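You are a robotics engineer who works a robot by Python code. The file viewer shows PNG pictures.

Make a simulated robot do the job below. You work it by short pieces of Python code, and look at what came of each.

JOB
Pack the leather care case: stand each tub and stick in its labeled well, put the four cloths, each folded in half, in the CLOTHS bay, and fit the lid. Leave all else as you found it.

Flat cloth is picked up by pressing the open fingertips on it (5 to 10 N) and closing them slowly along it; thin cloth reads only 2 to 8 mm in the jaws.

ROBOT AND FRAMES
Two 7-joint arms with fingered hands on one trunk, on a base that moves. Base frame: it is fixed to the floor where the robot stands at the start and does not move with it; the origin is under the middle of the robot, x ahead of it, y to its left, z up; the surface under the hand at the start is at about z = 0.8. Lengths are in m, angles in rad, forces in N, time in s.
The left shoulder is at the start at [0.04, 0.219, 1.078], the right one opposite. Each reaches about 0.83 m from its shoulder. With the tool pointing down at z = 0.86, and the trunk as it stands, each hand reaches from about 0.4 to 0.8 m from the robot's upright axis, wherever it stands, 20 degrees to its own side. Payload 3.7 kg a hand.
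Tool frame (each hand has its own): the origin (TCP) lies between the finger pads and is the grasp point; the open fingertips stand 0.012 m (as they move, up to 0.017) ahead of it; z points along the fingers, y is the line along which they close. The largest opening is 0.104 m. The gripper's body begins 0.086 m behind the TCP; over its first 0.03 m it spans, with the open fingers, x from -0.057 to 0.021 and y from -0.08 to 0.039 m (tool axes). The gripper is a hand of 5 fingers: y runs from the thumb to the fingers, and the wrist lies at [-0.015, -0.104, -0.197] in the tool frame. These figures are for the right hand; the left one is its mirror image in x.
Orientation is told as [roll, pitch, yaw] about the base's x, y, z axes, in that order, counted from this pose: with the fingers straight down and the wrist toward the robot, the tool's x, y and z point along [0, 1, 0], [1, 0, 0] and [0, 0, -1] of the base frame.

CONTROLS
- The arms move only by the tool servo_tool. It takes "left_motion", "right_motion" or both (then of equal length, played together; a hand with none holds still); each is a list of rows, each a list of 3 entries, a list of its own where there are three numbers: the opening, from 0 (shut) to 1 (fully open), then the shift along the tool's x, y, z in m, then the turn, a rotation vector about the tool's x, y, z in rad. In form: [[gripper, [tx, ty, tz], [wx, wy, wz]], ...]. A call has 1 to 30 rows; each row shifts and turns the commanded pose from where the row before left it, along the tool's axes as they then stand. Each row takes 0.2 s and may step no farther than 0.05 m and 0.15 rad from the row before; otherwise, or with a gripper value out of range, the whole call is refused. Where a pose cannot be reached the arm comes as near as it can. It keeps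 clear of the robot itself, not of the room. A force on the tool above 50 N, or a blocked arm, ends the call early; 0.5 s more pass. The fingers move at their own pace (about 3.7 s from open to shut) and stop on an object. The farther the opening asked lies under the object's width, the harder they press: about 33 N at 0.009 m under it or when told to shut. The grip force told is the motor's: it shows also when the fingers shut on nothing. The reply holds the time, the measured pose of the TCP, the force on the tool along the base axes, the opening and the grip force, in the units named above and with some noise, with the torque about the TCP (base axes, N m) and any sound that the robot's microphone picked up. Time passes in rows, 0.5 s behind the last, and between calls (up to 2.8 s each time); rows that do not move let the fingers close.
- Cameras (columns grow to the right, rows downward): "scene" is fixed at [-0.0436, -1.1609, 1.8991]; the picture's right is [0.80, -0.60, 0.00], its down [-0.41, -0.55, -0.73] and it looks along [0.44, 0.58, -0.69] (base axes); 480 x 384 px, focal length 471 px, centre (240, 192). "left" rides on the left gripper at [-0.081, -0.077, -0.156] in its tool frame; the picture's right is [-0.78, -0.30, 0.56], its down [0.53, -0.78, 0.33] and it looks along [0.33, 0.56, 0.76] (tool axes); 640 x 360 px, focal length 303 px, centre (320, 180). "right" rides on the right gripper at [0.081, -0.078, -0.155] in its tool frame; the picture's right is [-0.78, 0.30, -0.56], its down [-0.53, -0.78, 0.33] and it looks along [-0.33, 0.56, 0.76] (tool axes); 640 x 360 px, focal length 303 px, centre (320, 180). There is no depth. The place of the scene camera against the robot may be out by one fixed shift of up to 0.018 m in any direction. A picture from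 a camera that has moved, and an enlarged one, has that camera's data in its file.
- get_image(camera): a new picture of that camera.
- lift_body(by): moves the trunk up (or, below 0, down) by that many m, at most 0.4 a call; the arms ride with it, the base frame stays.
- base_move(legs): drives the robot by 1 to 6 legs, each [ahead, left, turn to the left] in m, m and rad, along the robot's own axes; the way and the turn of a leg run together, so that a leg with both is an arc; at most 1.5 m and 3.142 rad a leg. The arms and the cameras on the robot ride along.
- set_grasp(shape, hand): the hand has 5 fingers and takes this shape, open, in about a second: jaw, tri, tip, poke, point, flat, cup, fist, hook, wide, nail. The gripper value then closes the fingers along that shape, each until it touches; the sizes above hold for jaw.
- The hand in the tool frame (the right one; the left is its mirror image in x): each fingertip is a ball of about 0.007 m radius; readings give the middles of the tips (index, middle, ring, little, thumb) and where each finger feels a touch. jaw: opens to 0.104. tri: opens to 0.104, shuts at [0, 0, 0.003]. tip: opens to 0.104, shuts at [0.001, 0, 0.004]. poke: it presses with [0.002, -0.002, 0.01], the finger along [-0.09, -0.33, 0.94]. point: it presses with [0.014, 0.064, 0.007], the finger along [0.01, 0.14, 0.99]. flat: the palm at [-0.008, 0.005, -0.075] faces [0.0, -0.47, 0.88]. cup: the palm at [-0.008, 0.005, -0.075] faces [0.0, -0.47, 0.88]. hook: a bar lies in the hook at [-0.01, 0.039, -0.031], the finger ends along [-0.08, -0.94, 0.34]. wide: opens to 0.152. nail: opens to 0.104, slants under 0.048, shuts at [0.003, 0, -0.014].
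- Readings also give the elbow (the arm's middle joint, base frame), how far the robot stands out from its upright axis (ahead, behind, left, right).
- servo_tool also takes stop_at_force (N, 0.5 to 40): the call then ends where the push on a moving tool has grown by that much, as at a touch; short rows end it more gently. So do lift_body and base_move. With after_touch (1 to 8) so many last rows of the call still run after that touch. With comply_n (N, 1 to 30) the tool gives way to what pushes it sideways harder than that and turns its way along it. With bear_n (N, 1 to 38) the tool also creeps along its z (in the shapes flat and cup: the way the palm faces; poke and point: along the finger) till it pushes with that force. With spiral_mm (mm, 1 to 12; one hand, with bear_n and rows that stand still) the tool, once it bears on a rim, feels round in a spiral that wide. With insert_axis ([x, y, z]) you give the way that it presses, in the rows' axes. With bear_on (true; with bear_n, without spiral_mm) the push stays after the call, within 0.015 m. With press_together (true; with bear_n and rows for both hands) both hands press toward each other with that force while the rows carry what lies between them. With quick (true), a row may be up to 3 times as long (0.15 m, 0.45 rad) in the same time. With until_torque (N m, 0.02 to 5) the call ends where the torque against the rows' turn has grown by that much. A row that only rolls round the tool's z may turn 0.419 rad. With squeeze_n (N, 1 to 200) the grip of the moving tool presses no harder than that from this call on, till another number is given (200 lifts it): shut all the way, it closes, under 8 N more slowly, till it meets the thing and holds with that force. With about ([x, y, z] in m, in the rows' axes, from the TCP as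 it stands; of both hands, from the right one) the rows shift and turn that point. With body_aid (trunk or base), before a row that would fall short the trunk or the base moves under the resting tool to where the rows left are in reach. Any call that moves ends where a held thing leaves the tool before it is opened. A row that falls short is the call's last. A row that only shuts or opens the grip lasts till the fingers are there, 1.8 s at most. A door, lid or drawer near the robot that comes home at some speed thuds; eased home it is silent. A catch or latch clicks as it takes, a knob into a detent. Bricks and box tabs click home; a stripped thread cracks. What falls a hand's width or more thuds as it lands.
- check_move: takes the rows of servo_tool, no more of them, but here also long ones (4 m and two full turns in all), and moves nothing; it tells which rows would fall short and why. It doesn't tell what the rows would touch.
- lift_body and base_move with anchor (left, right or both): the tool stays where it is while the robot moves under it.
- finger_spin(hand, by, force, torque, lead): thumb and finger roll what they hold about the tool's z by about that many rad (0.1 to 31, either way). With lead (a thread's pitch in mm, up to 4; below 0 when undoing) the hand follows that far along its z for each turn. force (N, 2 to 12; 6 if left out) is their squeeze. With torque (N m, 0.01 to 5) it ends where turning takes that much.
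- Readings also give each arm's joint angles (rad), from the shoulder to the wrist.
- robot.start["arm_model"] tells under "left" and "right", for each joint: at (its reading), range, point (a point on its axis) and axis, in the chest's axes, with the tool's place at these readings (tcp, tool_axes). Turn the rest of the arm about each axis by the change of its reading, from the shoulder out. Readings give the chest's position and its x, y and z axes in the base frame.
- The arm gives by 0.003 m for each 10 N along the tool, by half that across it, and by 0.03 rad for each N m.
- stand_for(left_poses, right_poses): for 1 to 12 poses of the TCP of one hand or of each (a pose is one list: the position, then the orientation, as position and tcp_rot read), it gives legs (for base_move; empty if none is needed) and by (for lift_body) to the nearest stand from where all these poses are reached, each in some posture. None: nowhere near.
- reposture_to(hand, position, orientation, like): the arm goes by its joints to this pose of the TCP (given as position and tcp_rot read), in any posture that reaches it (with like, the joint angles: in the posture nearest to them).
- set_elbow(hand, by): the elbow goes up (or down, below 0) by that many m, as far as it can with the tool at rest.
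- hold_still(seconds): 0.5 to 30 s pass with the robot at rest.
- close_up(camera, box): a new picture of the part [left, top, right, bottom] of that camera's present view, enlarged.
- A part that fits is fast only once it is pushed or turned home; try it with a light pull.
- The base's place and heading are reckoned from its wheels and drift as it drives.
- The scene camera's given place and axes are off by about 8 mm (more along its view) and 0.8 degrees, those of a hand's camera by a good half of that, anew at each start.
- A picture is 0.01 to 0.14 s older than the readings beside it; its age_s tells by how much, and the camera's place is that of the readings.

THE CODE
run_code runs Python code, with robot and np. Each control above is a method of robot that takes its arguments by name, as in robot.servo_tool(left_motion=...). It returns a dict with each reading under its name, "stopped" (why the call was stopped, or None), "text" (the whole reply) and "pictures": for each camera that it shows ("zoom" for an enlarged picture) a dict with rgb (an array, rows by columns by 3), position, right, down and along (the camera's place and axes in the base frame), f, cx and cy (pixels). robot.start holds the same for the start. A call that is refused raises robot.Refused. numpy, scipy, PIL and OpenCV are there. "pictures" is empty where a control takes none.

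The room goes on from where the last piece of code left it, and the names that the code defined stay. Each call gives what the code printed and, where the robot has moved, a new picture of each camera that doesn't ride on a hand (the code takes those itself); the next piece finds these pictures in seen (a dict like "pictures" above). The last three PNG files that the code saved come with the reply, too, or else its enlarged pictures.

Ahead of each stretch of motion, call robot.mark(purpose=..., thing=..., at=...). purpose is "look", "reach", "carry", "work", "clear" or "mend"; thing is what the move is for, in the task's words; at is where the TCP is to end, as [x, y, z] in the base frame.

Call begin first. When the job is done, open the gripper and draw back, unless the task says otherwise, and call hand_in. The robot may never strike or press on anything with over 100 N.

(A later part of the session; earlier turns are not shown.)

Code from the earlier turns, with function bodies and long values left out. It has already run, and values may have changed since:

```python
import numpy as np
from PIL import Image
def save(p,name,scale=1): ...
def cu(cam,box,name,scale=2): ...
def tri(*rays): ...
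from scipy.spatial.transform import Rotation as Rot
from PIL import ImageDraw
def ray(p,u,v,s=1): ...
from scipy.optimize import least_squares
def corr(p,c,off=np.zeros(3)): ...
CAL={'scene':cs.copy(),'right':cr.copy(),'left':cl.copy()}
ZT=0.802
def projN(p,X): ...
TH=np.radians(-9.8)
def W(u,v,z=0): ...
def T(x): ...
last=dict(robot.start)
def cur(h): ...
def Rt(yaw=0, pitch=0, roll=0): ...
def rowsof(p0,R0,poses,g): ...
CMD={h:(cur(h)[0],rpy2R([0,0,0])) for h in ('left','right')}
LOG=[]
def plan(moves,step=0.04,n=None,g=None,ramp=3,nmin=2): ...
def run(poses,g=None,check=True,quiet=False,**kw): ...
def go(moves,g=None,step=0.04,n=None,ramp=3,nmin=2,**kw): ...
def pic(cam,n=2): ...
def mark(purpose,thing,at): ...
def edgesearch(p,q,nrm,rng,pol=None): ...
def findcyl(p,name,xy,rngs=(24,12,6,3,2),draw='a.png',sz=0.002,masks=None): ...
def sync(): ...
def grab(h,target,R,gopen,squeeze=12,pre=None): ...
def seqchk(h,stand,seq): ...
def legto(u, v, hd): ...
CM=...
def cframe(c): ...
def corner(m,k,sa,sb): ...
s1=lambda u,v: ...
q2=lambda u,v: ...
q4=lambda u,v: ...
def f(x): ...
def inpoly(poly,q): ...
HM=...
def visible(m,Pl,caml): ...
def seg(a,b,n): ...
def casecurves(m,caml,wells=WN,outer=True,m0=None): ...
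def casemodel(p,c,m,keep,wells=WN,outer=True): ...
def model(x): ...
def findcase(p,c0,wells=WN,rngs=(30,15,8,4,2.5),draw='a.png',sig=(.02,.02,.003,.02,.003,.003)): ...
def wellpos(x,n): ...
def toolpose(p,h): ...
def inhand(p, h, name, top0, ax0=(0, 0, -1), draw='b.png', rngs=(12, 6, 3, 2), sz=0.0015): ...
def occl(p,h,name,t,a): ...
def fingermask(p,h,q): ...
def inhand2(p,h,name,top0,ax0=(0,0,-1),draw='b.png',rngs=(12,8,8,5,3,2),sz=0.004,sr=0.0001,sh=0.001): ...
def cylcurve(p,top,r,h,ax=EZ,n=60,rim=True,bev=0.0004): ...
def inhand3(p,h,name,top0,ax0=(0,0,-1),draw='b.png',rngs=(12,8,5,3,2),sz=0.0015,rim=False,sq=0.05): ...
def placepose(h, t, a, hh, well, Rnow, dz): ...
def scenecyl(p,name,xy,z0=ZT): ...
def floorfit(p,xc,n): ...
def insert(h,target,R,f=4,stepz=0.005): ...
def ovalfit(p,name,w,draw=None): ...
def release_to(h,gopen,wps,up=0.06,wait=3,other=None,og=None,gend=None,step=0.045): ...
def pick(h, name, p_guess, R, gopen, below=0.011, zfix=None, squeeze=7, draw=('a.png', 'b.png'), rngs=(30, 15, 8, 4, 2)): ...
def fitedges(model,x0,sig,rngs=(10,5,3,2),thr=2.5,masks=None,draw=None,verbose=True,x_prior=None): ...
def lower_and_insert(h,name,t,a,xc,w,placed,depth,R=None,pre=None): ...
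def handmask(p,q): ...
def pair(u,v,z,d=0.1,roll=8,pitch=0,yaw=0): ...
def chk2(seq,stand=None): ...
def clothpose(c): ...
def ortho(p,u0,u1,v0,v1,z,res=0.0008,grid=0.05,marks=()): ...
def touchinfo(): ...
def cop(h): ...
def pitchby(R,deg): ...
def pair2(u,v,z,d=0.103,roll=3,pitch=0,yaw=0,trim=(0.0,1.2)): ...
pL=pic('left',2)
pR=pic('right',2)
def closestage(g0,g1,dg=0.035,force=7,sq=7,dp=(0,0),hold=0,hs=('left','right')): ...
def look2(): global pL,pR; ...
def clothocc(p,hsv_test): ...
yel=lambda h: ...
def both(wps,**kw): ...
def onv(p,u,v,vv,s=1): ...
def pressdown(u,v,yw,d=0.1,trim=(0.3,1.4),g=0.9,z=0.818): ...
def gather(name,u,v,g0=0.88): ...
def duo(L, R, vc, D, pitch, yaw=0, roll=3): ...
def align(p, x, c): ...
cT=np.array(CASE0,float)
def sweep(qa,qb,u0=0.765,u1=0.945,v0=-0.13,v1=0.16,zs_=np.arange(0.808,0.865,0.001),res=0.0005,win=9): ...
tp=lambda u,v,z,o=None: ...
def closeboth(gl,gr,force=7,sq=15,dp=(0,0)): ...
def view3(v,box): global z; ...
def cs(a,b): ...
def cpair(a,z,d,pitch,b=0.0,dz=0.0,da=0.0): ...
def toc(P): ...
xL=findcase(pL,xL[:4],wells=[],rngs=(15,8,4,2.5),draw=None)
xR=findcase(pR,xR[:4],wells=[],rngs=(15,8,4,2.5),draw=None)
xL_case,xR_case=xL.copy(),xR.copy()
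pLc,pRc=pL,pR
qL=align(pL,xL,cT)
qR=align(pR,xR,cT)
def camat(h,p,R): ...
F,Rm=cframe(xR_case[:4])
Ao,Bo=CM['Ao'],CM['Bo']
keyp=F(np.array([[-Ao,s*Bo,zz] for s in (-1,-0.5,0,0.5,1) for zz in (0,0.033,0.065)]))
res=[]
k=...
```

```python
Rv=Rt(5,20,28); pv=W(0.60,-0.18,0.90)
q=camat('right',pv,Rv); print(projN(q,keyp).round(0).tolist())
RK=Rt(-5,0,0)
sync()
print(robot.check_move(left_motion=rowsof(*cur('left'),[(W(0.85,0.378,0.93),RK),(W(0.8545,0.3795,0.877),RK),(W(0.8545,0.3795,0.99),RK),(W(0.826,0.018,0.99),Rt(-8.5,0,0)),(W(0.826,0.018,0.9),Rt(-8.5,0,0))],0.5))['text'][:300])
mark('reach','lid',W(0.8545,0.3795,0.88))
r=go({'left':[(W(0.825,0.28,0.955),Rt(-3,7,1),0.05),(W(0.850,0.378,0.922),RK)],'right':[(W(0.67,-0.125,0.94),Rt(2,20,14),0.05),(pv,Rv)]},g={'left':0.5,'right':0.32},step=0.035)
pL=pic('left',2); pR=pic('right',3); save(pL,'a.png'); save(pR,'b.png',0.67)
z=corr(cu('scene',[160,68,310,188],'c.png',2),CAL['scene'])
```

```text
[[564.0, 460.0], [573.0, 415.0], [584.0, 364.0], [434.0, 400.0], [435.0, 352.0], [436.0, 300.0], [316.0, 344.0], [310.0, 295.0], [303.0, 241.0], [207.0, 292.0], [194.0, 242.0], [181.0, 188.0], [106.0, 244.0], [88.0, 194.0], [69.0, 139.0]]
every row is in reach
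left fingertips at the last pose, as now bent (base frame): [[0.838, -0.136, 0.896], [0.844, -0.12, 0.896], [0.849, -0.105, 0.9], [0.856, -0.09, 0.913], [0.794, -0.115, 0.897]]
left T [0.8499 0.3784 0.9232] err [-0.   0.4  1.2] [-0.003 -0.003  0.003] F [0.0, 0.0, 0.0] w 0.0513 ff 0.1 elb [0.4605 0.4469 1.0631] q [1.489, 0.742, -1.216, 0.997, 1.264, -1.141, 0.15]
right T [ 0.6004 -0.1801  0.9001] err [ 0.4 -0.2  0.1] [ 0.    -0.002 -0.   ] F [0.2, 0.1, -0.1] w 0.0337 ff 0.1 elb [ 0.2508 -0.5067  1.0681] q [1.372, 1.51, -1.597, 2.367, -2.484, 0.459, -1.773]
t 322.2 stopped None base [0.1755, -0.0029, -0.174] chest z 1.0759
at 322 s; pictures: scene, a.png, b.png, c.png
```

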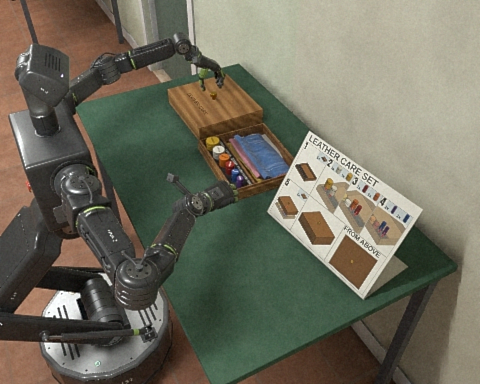

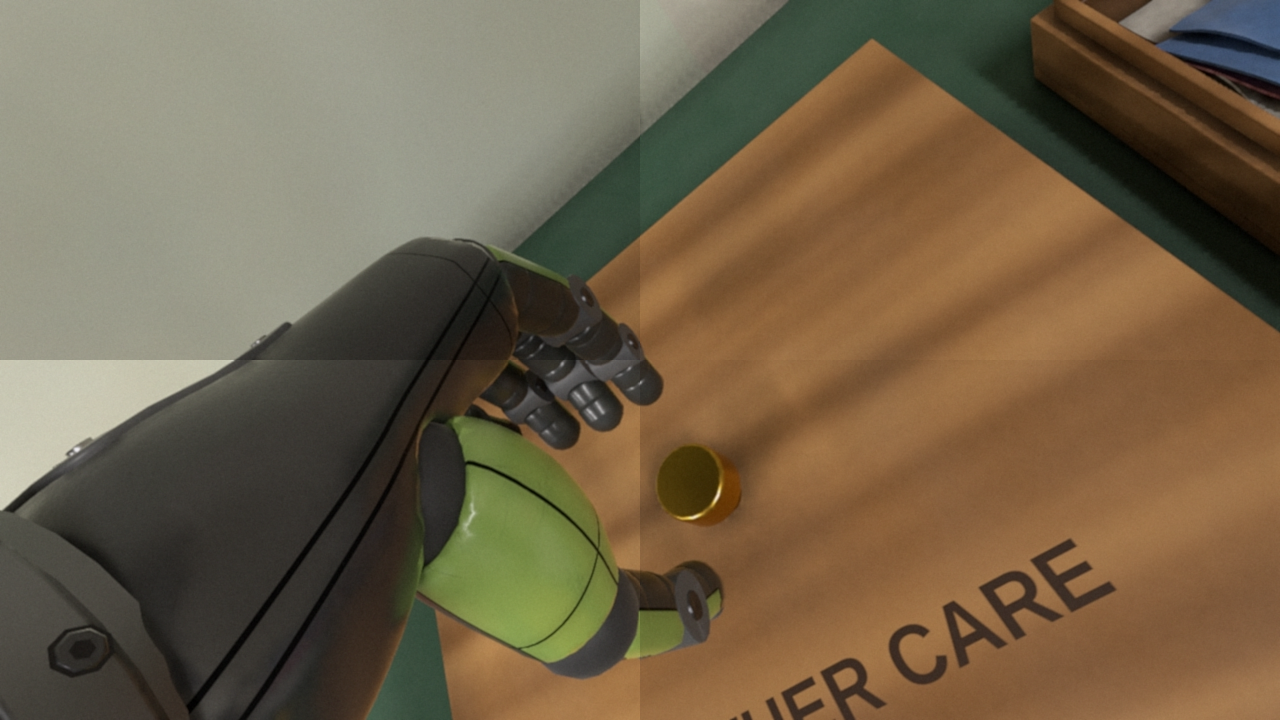

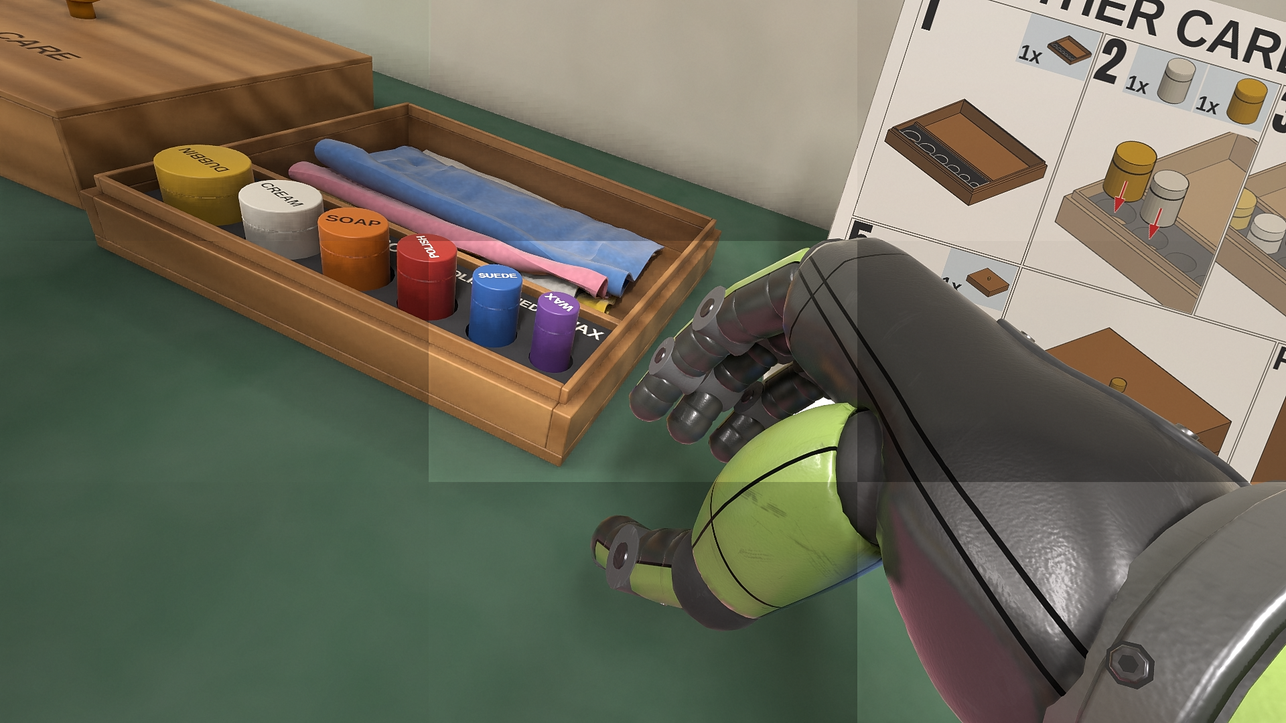

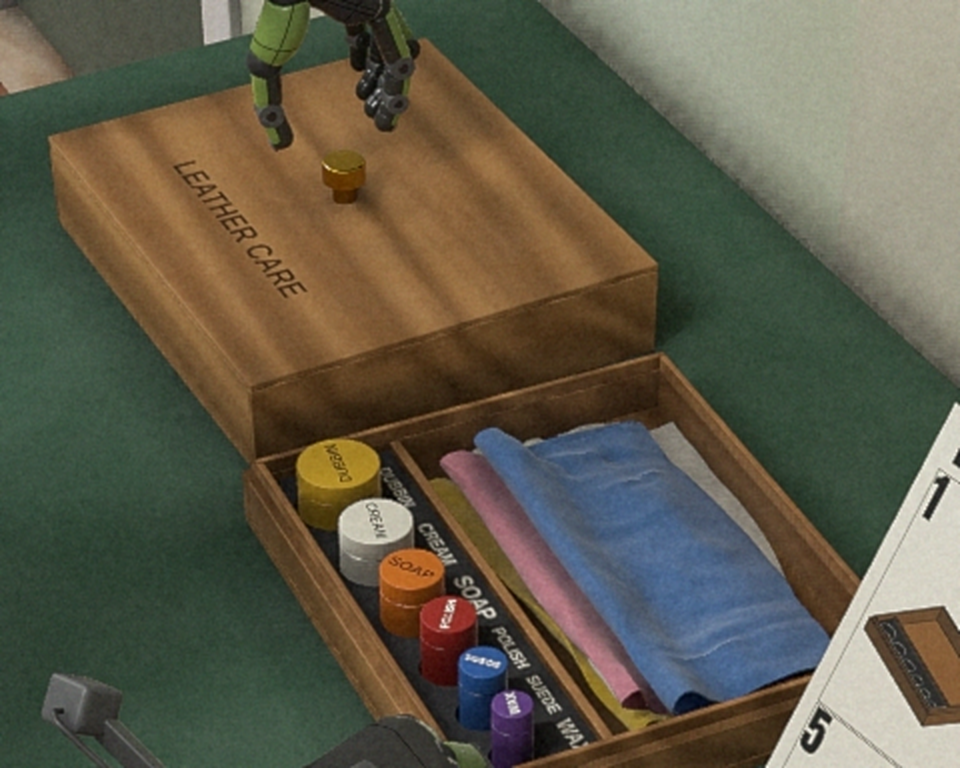

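```python
def pic2(cam,n,box=None):
    Wd,Hh=(480,384) if cam=='scene' else (640,360)
    box=box or [0,0,Wd,Hh]; bw,bh=(box[2]-box[0])/n,(box[3]-box[1])/n
    ref=robot.close_up(camera=cam,box=box)['pictures']['zoom']['rgb'].astype(np.float32)
    out=np.zeros((Hh*n,Wd*n,3),np.uint8)
    for i in range(n):
        for j in range(n):
            z_=robot.close_up(camera=cam,box=[box[0]+bw*j,box[1]+bh*i,box[0]+bw*(j+1),box[1]+bh*(i+1)])['pictures']['zoom']
            t=z_['rgb'].astype(np.float32); rr=ref[Hh*i//n:Hh*(i+1)//n,Wd*j//n:Wd*(j+1)//n]
            out[i*Hh:(i+1)*Hh,j*Wd:(j+1)*Wd]=np.clip(t*(rr.mean((0,1))/t.mean((0,1))),0,255)
            if i==0 and j==0: p=dict(z_)
    p['rgb']=out; q=corr(p,CAL[cam]); q['seams']=([Wd*j for j in range(1,n)],[Hh*i for i in range(1,n)]); q['box']=box; q['cam2']=cam; q['state2']=dict(last); q['sc']=Wd*n/(box[2]-box[0])
    return q
def mask2(p,q,k=0):
    m=np.zeros(len(q),bool)
    for s in p['seams'][0]: m|=abs(q[:,0]-s)<4
    for s in p['seams'][1]: m|=abs(q[:,1]-s)<4
    if p['cam2']!='scene':
        qq=(q/p['sc']+p['box'][:2])*2
        m|=handmask({'cam':p['cam2'],'rgb':np.zeros((720,1280,3))},qq)
    for poly in p.get('occ',[]): m|=inpoly(poly,q)
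    return m
def boxpose(x): return np.array(x[:3]),Rot.from_rotvec([x[4],x[5],0]).as_matrix()@Rot.from_euler('z',x[3]).as_matrix()
def boxedges(caml,A,B,Hh,n=24,inner=True,top=True,bottom=True,z0=0.0):
    vis={(0,-1):caml[0]<-A,(0,1):caml[0]>A,(1,-1):caml[1]<-B,(1,1):caml[1]>B}; E=[]
    for (ax,sg),vv in vis.items():
        for zz,need in ((Hh,top and (inner or not vv)),(z0,bottom and vv)):
            if need: E.append((ax,sg,zz==Hh))
    Vv=[(sa,sb) for sa in (-1,1) for sb in (-1,1) if (vis[(0,sa)]!=vis[(1,sb)]) or (inner and vis[(0,sa)] and vis[(1,sb)])]
    return E,Vv
def boxpts(EV,A,B,Hh,n=30,z0=0.0):
    Ps=[];Ts=[]; O=(A,B)
    for ax,sg,tp_ in EV[0]:
        a=[0,0,Hh if tp_ else z0];b=list(a); a[ax]=b[ax]=sg*O[ax]; a[1-ax]=-O[1-ax]; b[1-ax]=O[1-ax]; s=seg(a,b,n); Ps.append(s[0]);Ts.append(s[1])
    for sa,sb in EV[1]:
        s=seg([sa*A,sb*B,z0+0.003],[sa*A,sb*B,Hh-0.003],10); Ps.append(s[0]);Ts.append(s[1])
    return np.vstack(Ps),np.vstack(Ts)
def fitlid(ps,x0,sig,dims,free=False,rngs=(20,10,5,3,2),draw='a.png',inner=False,**kw):
    t0,R0b=boxpose(x0); EVs=[boxedges(R0b.T@(p['position']-t0),*dims,inner=inner,**kw) for p in ps]
    def model(x):
        t,R=boxpose(x); dd=x[6:9] if free else dims; o=[]
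        for p,EV in zip(ps,EVs):
            Pn,Tn=boxpts(EV,*dd); o.append((p,t+Pn@R.T,Tn@R.T))
        return o
    return fitedges(model,np.r_[x0,dims] if free else x0,np.r_[sig,0.005,0.005,0.005] if free else sig,rngs,thr=2.0,masks=mask2,draw=draw)
sc0=pic2('scene',2,[160,68,310,188])
sc0['occ']=[np.array([(480,0),(860,0),(860,300),(480,320)]),np.array([(480,880),(1330,690),(1920,1536),(480,1536)])]
L0=np.r_[W(0.853,0.379,ZT),TH,0,0]
xl=fitlid([sc0],L0,(.01,.01,.0002,.03,.0005,.0005),(0.1387,0.1591,0.065),free=True,draw='a.png',inner=True)
print(T(xl[:3]),np.degrees(xl[3])+9.8,xl[6:])
```

```text
fit n 135 inl 131 med 0.14 x [ 0.9067  0.229   0.802  -0.1643 -0.     -0.      0.1388  0.1589  0.0635] sd [0.0004 0.0006 0.0002 0.0014 0.0005 0.0005 0.0002 0.0003 0.0004]
  quality 0.83
[0.8545 0.3799 0.802 ] 0.38804589201482464 [0.1388 0.1589 0.0635]
at 322 s; pictures: a.png
```

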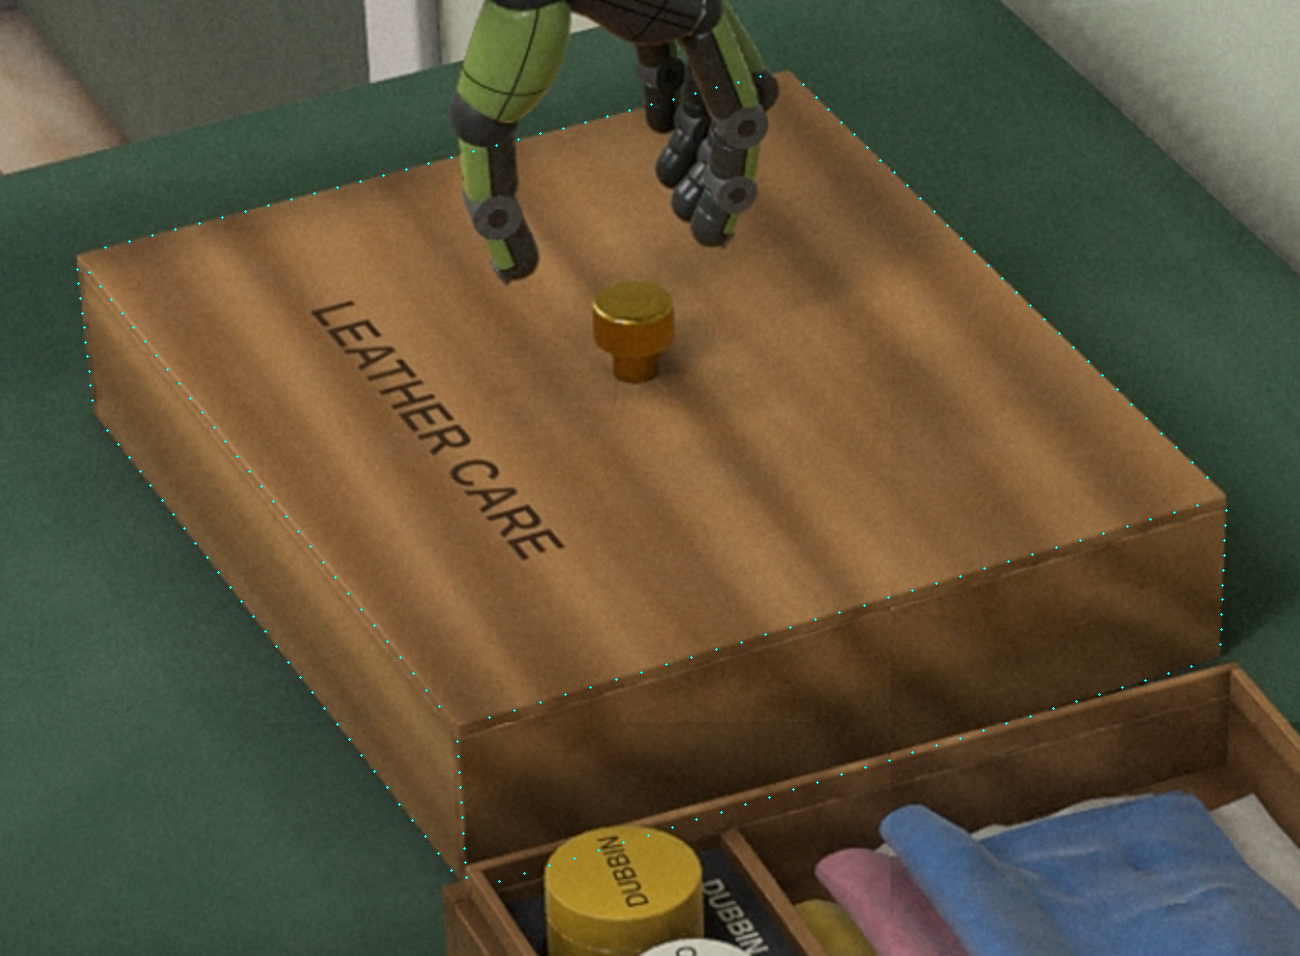

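```python
LD=(0.1388,0.1590,0.0635); xl_true=xl[:6].copy()
zk=corr(cu('scene',[203,85,225,102.6],'a.png',2),CAL['scene'])
im=Image.open('a.png'); dr=ImageDraw.Draw(im)
for zz,rr in ((0.8655,0.008),(0.8775,0.014),(0.8915,0.014)):
    A_=np.linspace(0,6.28,40); q=projN(zk,np.c_[xl[0]+rr*np.cos(A_),xl[1]+rr*np.sin(A_),0*A_+zz])*2
    for a_,b_ in q: dr.ellipse([a_-1.5,b_-1.5,a_+1.5,b_+1.5],fill=(0,255,255))
im.save('a.png')
pl=pic2('left',2)
xlL=fitlid([pl],xl_true,(.01,.01,.004,.02,.004,.004),LD,draw='b.png',rngs=(25,12,6,3,2))
print('lid told by left',T(xlL[:3]),np.degrees(xlL[3])+9.8,xlL[4:])
ck=corr(cu('left',[310,210,390,275],'c.png',2),CAL['left'])
im=Image.open('c.png'); dr=ImageDraw.Draw(im); t_,R_=boxpose(xlL)
for zz,rr in ((0.0755,0.014),(0.0895,0.014)):
    q=projN(ck,t_+np.c_[rr*np.cos(A_),rr*np.sin(A_),0*A_+zz]@R_.T)*2
    for a_,b_ in q: dr.ellipse([a_-1.5,b_-1.5,a_+1.5,b_+1.5],fill=(0,255,255))
im.save('c.png')
```

```text
fit n 34 inl 34 med 0.12 x [ 0.9094  0.2297  0.8024 -0.1701  0.001   0.0001] sd [0.0036 0.0021 0.0036 0.0028 0.0037 0.004 ]
  quality 1.0
lid told by left [0.8571 0.3811 0.8024] 0.05153440170546908 [0.001  0.0001]
at 322 s; pictures: a.png, b.png, c.png
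```

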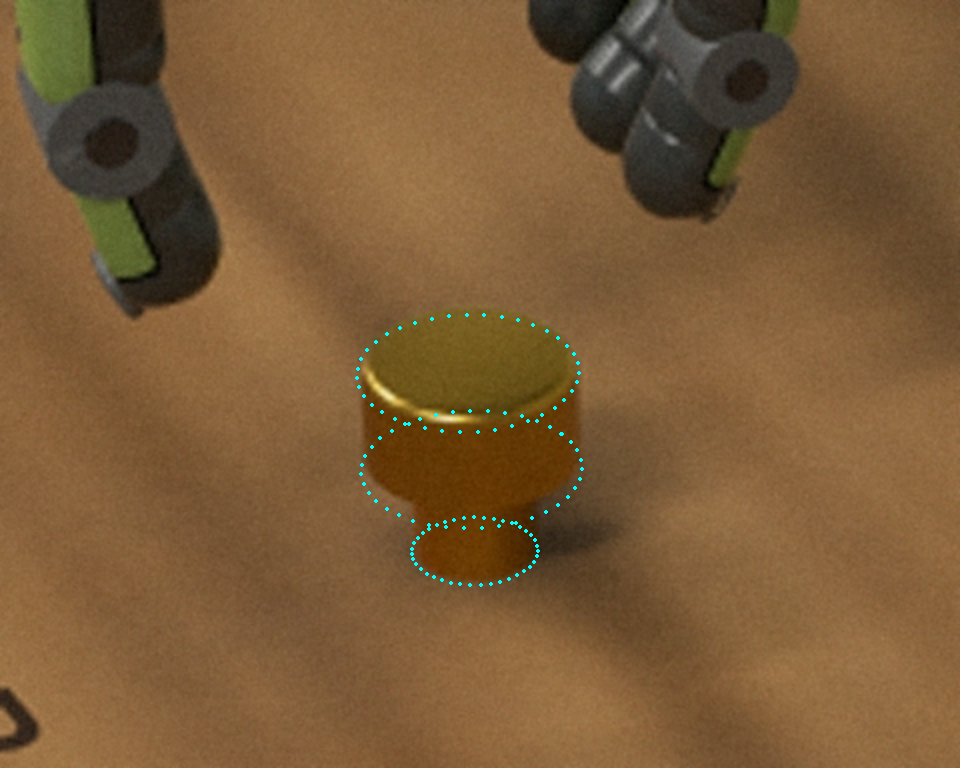

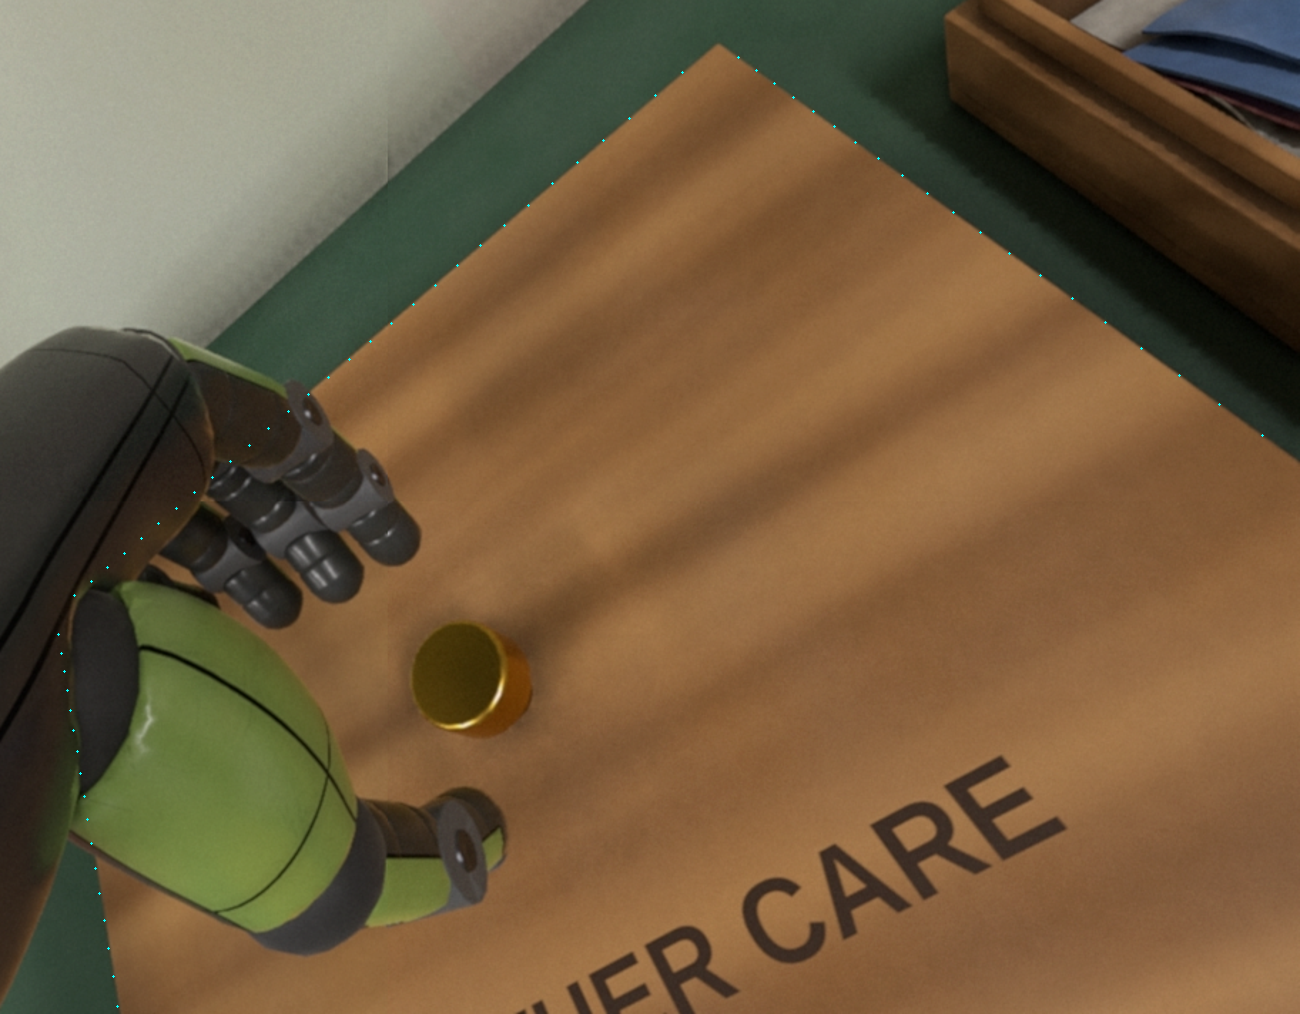

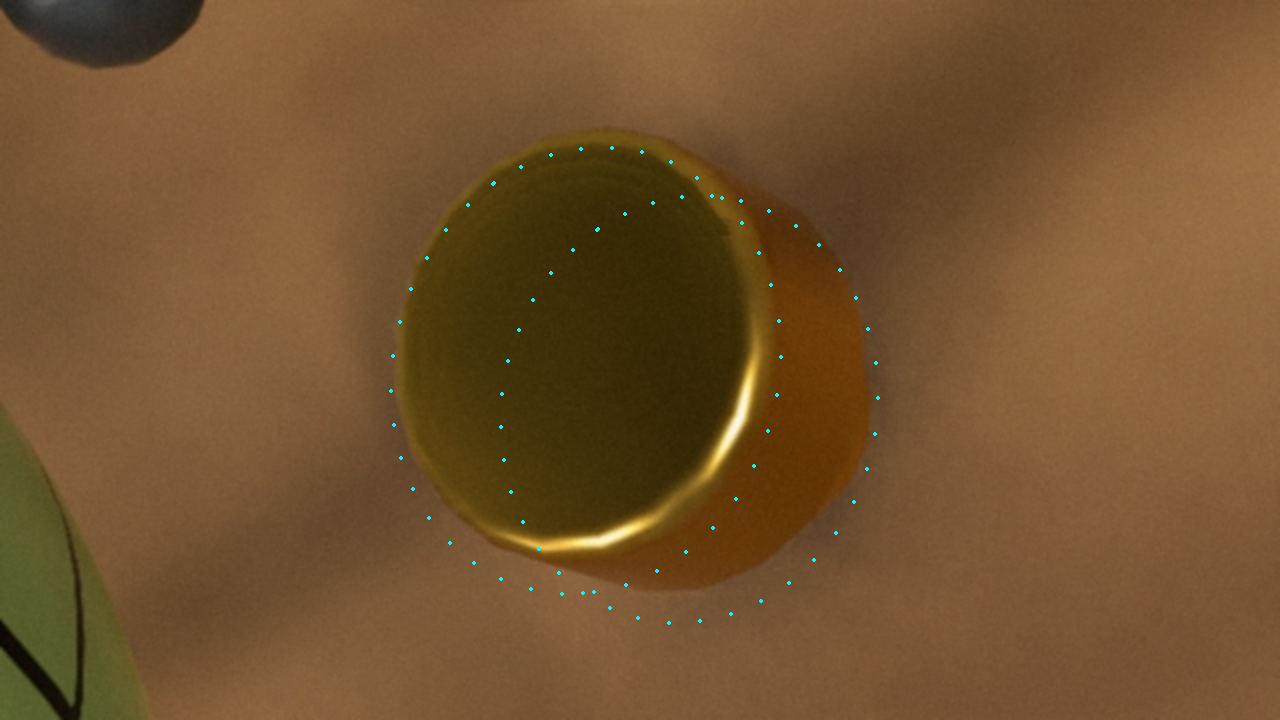

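```python
p0,R0_=cur('left'); tips=p0+np.array(last['left_fingertips'])@R0_.T
kt=np.r_[xl_true[:2],0.8922]
def f(dl):
    r=[(projN(zk,(tips[[4,0]]+dl))*2-np.array([[168,252],[678,162]])).ravel()/7.5,(projN(ck,(kt-dl)[None])*2-np.array([[584,341]])).ravel()/15.5]
    return np.concatenate(r)
s=least_squares(f,np.zeros(3)); print(T(s.x).round(4),s.fun.round(2))
print('knob told',T(kt-s.x).round(4))
```

```text
[-0.0025 -0.0001  0.0004] [-1.11 -0.16 -0.07  0.77  0.56  1.23]
knob told [0.8569 0.3801 0.8918]
at 322 s; pictures: none, as the robot has not moved
```

```python
sync(); F0=np.array(last['left_force']); T0=np.array(last['left_torque'])
pk=W(0.8575,0.378,0.8865)
P=plan({'left':[(W(0.857,0.378,0.905),RK,0.008),(pk,RK)]},step=0.012,ramp=2)
P['left']+=[(pk,RK)]*8
gs=[0.5]*(len(P['left'])-8)+[0.4,0.32,0.26,0.2,0.1,0,0,0]
r=run(P,{'left':gs},squeeze_n=25)
print(last['left_fingertips'],LOG[-1].get('left_touch'),last['left_torque'],LOG[-1].get('left_mean force'),F0,T0)
pl=pic2('left',2); save(pl,'a.png')
zk=corr(cu('scene',[198,80,230,105.6],'b.png',2),CAL['scene'])
```

```text
left T [0.8582 0.3783 0.8863] err [ 0.8  0.2 -0.2] [-0.003 -0.002 -0.004] F [0.2, -0.2, -0.1] w 0.0238 ff 25.3 elb [0.4648 0.4406 1.0468] q [1.424, 0.716, -1.211, 0.948, 1.255, -1.07, 0.119]
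t 326.1 stopped None base [0.1755, -0.0029, -0.174] chest z 1.0759
[[-0.0057, 0.0204, 0.0024], [0.011, 0.022, 0.0032], [0.0269, 0.016, 0.0004], [0.0425, 0.018, -0.0109], [0.0, -0.0136, 0.0014]] [[-0.004, 0.0168, 0.004], [0.0093, 0.0181, 0.0042], None, None, [0.0015, -0.0087, 0.0016]] [-0.01, -0.03, -0.01] [-0.21, -0.22, -0.09] [0. 0. 0.] [0. 0. 0.]
at 326 s; pictures: scene, a.png, b.png
```

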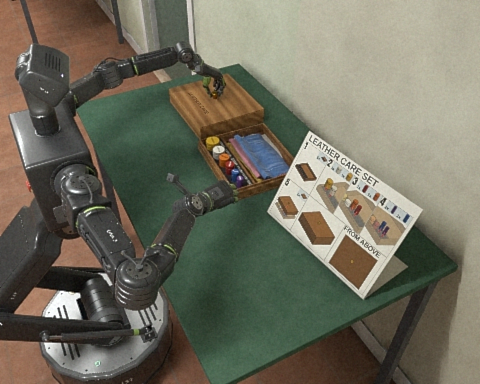

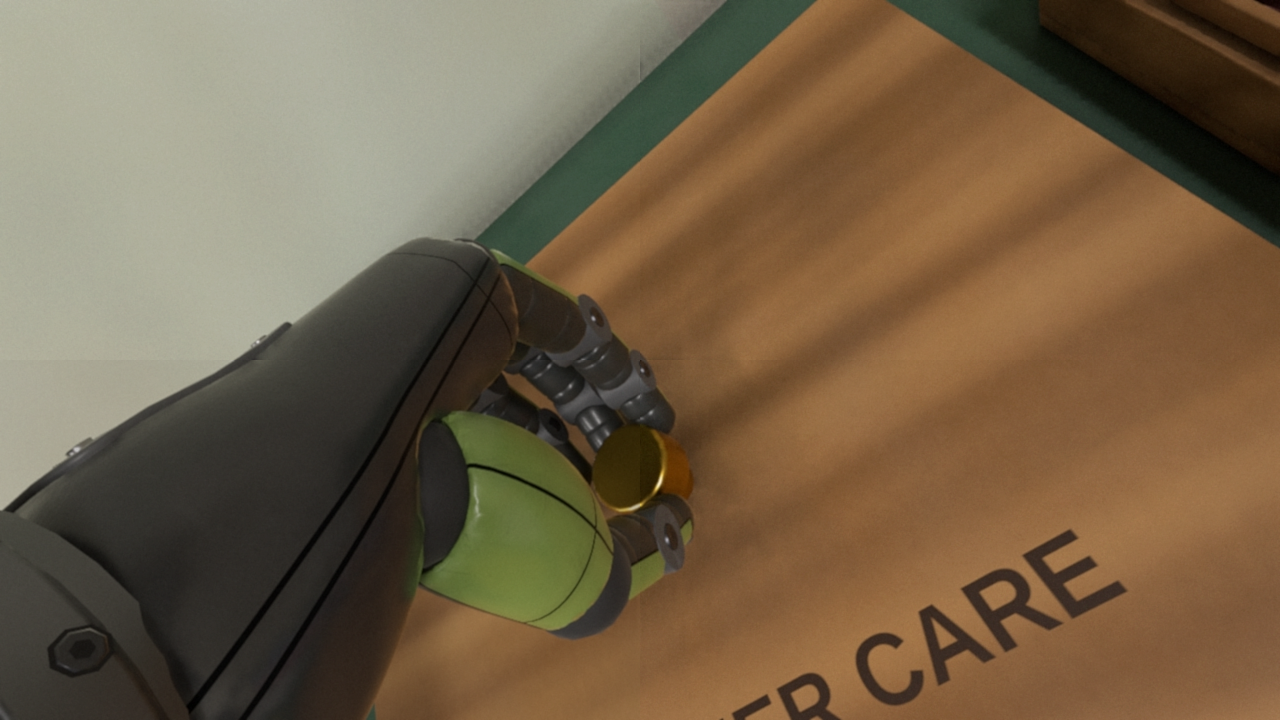

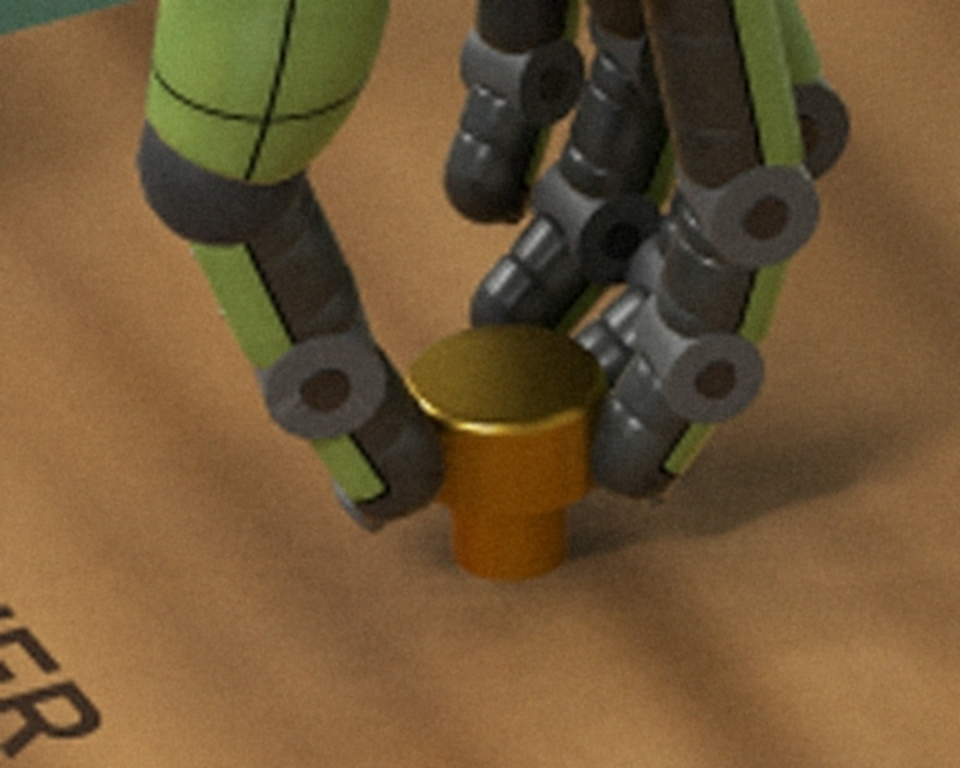

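```python
sc1=pic2('scene',2,[160,68,310,188]); sc1['occ']=[np.array([(480,0),(860,0),(860,300),(480,320)]),np.array([(480,880),(1330,690),(1920,1536),(480,1536)])]
xl1=fitlid([sc1],xl_true,(.01,.01,.0002,.03,.0005,.0005),LD,draw=None,inner=True)
print('lid at grasp',T(xl1[:3]),np.degrees(xl1[3])+9.8)
Hgrasp=cur('left'); plg=pl
xlg=fitlid([plg],xl1+np.r_[W(0.002,0,0),-0.006,0,0],(.003,.003,.001,.02,.002,.002),LD,draw=None,rngs=(25,12,6,3,2))
mark('carry','lid',W(0.826,0.016,0.919))
sync()
r=go({'left':[(CMD['left'][0]+W(0,0,0.088),CMD['left'][1])]},g={'left':0},step=0.016,ramp=4,squeeze_n=25)
print(last['left_fingertips'],LOG[-1].get('left_touch'),last['left_torque'])
sc2=pic2('scene',2,[155,45,315,173]); save(sc2,'a.png',0.6)
pl=pic2('left',2); save(pl,'b.png')
```

```text
fit n 137 inl 130 med 0.16 x [ 0.9127  0.2295  0.802  -0.1661 -0.     -0.    ] sd [0.0002 0.0004 0.0002 0.0014 0.0005 0.0005]
  quality 0.82
lid at grasp [0.8603 0.3815 0.802 ] 0.2842715862793721
fit n 31 inl 30 med 0.14 x [ 0.9156  0.2298  0.8021 -0.1731  0.0003 -0.    ] sd [0.0012 0.0007 0.0009 0.0029 0.002  0.002 ]
  quality 1.0
left T [0.8578 0.3777 0.9744] err [-0.5 -0.5  0.1] [ 0.001  0.003 -0.   ] F [0.4, 0.1, -4.4] w 0.0231 ff 24.7 elb [0.4724 0.4318 1.09  ] q [1.58, 0.681, -1.185, 0.89, 1.271, -1.23, 0.084]
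t 328.4 stopped None base [0.1755, -0.0029, -0.174] chest z 1.0795
[[-0.0062, 0.0198, 0.0038], [0.011, 0.0209, 0.0028], [0.0269, 0.016, 0.0004], [0.0425, 0.018, -0.0109], [-0.0012, -0.0126, 0.0023]] [[-0.0044, 0.0173, 0.0034], [0.009, 0.0168, 0.004], None, None, [0.0007, -0.0083, 0.0013]] [-0.03, 0.05, -0.04]
at 328 s; pictures: scene, a.png, b.png
```

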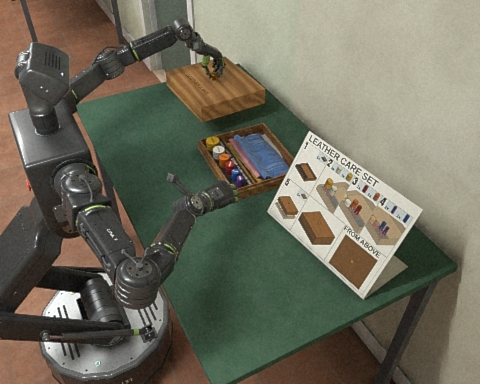

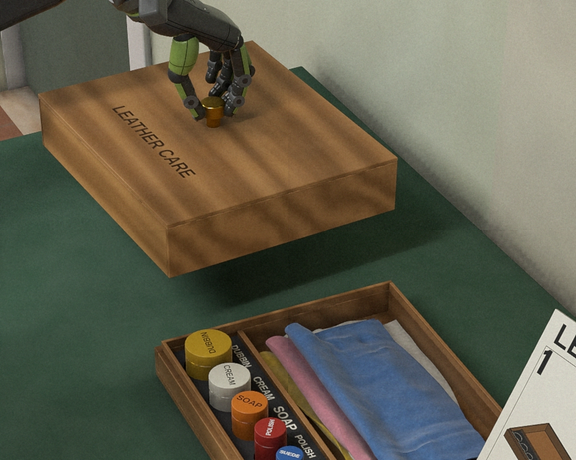

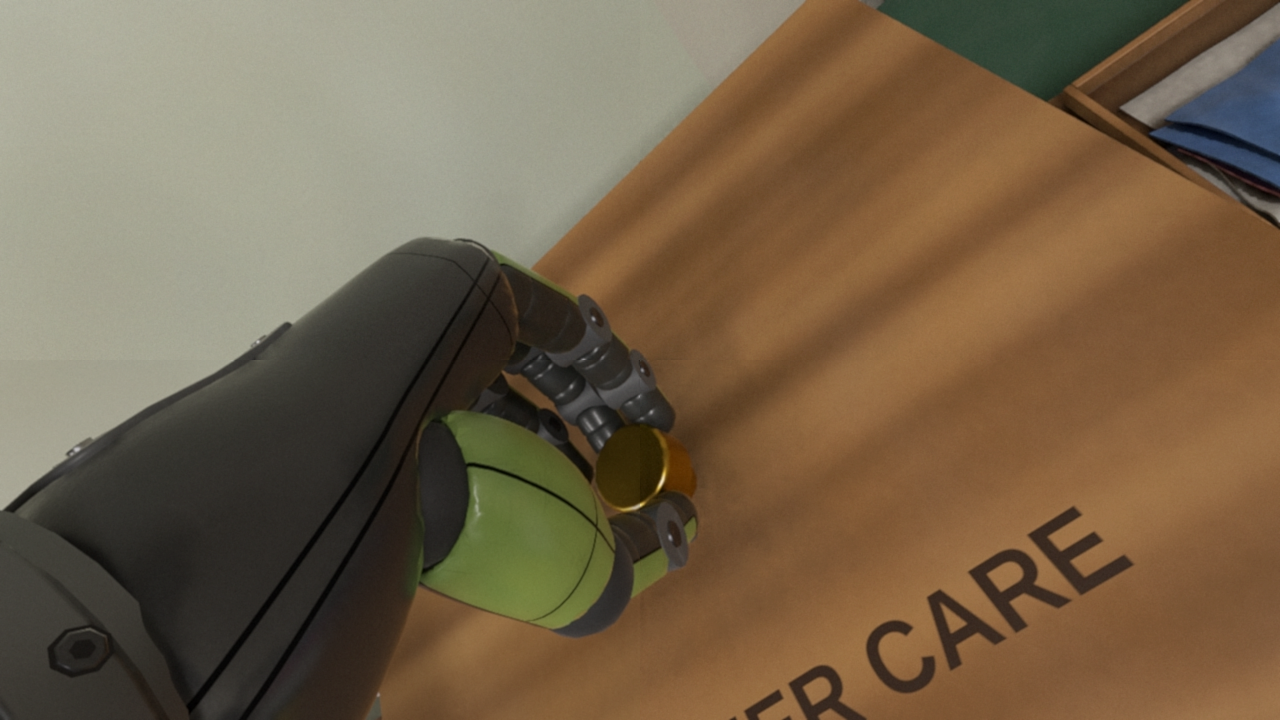

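```python
sc2['occ']=[np.array([(560,0),(900,0),(900,420),(560,420)])]
xl2=fitlid([sc2],xl1+np.array([0,0,0.088,0.03,0,0]),(.004,.004,.002,.05,.05,.05),LD,draw='a.png',inner=True,rngs=(25,12,6,3,2))
print('lid',T(xl2[:3]),np.degrees(xl2[3])+9.8,'tilt (about u,v) deg',np.degrees(T(np.r_[xl2[4:6],0]))[:2])
# case: lower box + lip box silhouettes
def fitcase(ps,x0,sig,draw='b.png',rngs=(12,6,3,2),lip=True,free=False):
    t0,R0b=boxpose(x0); EV1=[];EV2=[]
    for p in ps:
        cl=R0b.T@(p['position']-t0); EV1.append(boxedges(cl,CM['Ao'],CM['Bo'],CM['hs'],inner=False,top=False))
        e=boxedges(cl,CM['Al'],CM['Bl'],CM['hl'],inner=False,bottom=False); EV2.append((e[0],[]))
    def model(x):
        t,R=boxpose(x); o=[]; m=dict(CM)
        if free: m.update(Ao=x[6],Bo=x[7],Al=x[8],Bl=x[9],hl=x[10])
        for p,a,b in zip(ps,EV1,EV2):
            P1,T1=boxpts(a,m['Ao'],m['Bo'],m['hs'])
            if lip:
                P2,T2=boxpts(b,m['Al'],m['Bl'],m['hl']); P1=np.vstack([P1,P2]);T1=np.vstack([T1,T2])
            o.append((p,t+P1@R.T,T1@R.T))
        return o
    if free: x0=np.r_[x0,[CM[k] for k in ('Ao','Bo','Al','Bl','hl')]]; sig=np.r_[sig,[0.001]*5]
    return fitedges(model,x0,sig,rngs,thr=2.0,masks=mask2,draw=draw)
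sc3=pic2('scene',2,[185,110,305,206]); save(sc3,'c.png',0.6)
pr=pic2('right',3,[0,0,400,225+15]); print(pr['rgb'].shape,pr['f'],pr['cx'],pr['cy'])
```

```text
fit n 150 inl 125 med 0.28 x [ 0.9102  0.2267  0.8889 -0.1189 -0.0079  0.0262] sd [0.0011 0.0018 0.0011 0.0017 0.0015 0.0021]
  quality 0.95
lid [0.8583 0.3783 0.8889] 2.985711579562399 tilt (about u,v) deg [-0.701  1.4  ]
(1080, 1920, 3) 1363.4 1440.0 810.0
at 328 s; pictures: a.png, c.png
```

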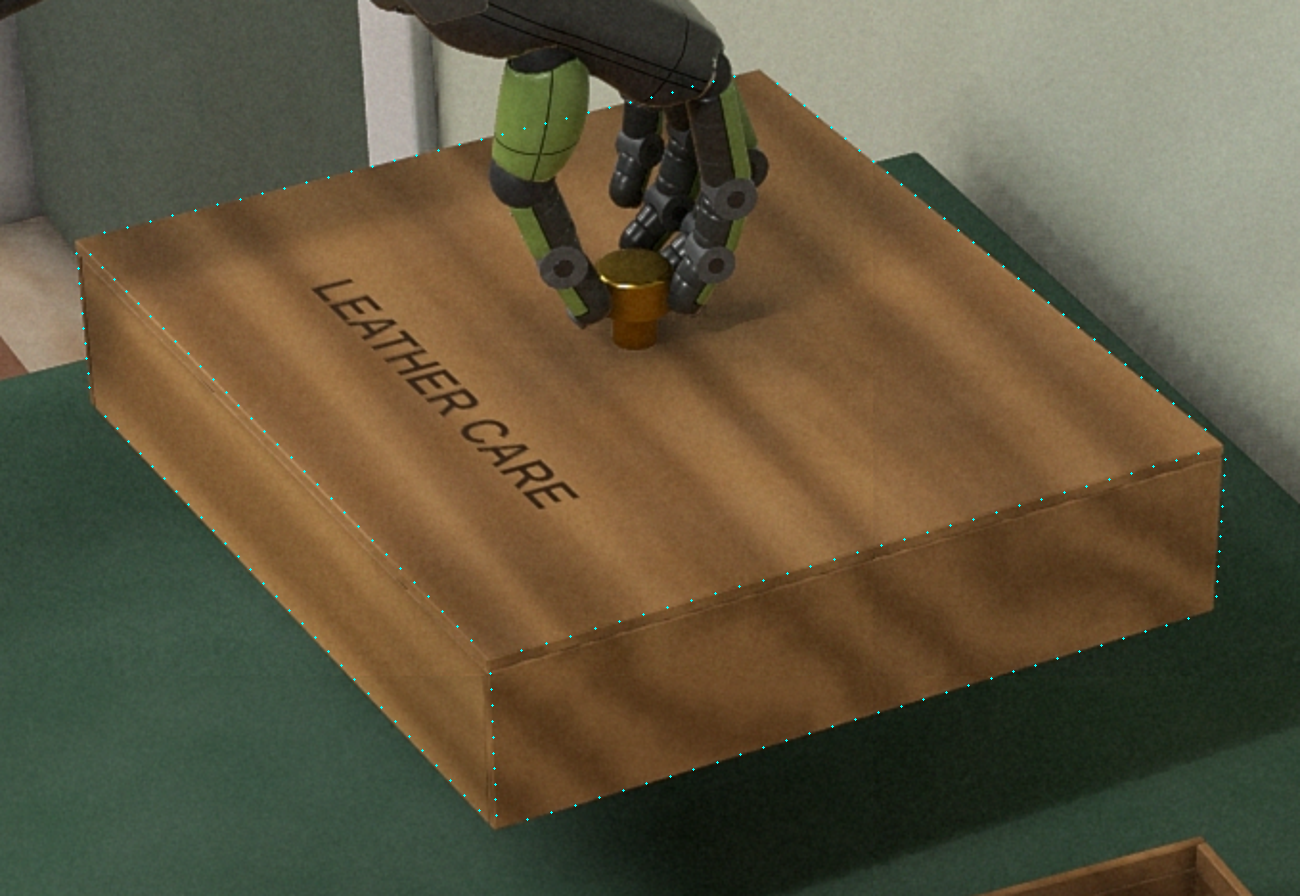

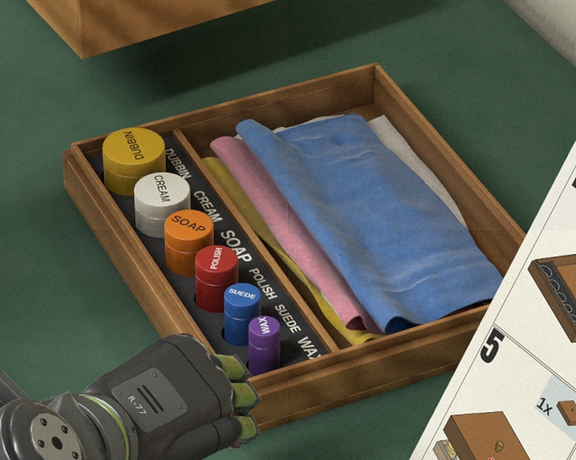

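```python
RB=[0,0,432,243]
pr=pic2('right',3,RB)
s_=1/0.6
occ_hand=np.array([(0,355),(80,365),(175,325),(255,350),(268,440),(200,460),(0,460)])*s_
occ_card=np.array([(576,130),(400,460),(576,460)])*s_
sc3['occ']=[occ_hand,occ_card]
xc0=np.r_[W(0.8265,0.0165,ZT),TH+np.radians(-3.2),0,0]
xcS=fitcase([sc3],xc0,(.005,.005,.0002,.02,.0005,.0005),draw='a.png')
xcR=fitcase([pr],xc0,(.005,.005,.004,.02,.01,.01),draw='b.png',rngs=(25,12,6,3,2))
for x in (xcS,xcR): print(T(x[:3]),np.degrees(x[3])+9.8,np.degrees(x[4:6]))
xf=fitcase([pr],xcR,(.005,.005,.004,.02,.01,.01),draw=None,rngs=(5,3,2),free=True); print(xf[6:])
```

```text
fit n 94 inl 91 med 0.14 x [ 0.814  -0.1234  0.802  -0.225  -0.0001  0.    ] sd [0.0002 0.0003 0.0002 0.0019 0.0005 0.0005]
  quality 1.0
fit n 90 inl 86 med 0.24 x [ 0.82   -0.1202  0.8003 -0.2238  0.014   0.0142] sd [0.0003 0.0002 0.0002 0.0013 0.0013 0.0013]
  quality 0.84
[0.8232 0.017  0.802 ] -3.0910307032909436 [-0.003   0.0009]
[0.8285 0.0212 0.8003] -3.02141266564135 [0.8042 0.8163]
fit n 105 inl 97 med 0.21 x [ 0.8204 -0.1196  0.8003 -0.224   0.013   0.0086  0.1381  0.1596  0.1325  0.1537  0.0439] sd [0.0016 0.0008 0.001  0.0016 0.0019 0.0028 0.0009 0.0008 0.0009 0.0008 0.0007]
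  quality 0.94
[0.1381 0.1596 0.1325 0.1537 0.0439]
at 328 s; pictures: a.png, b.png
```

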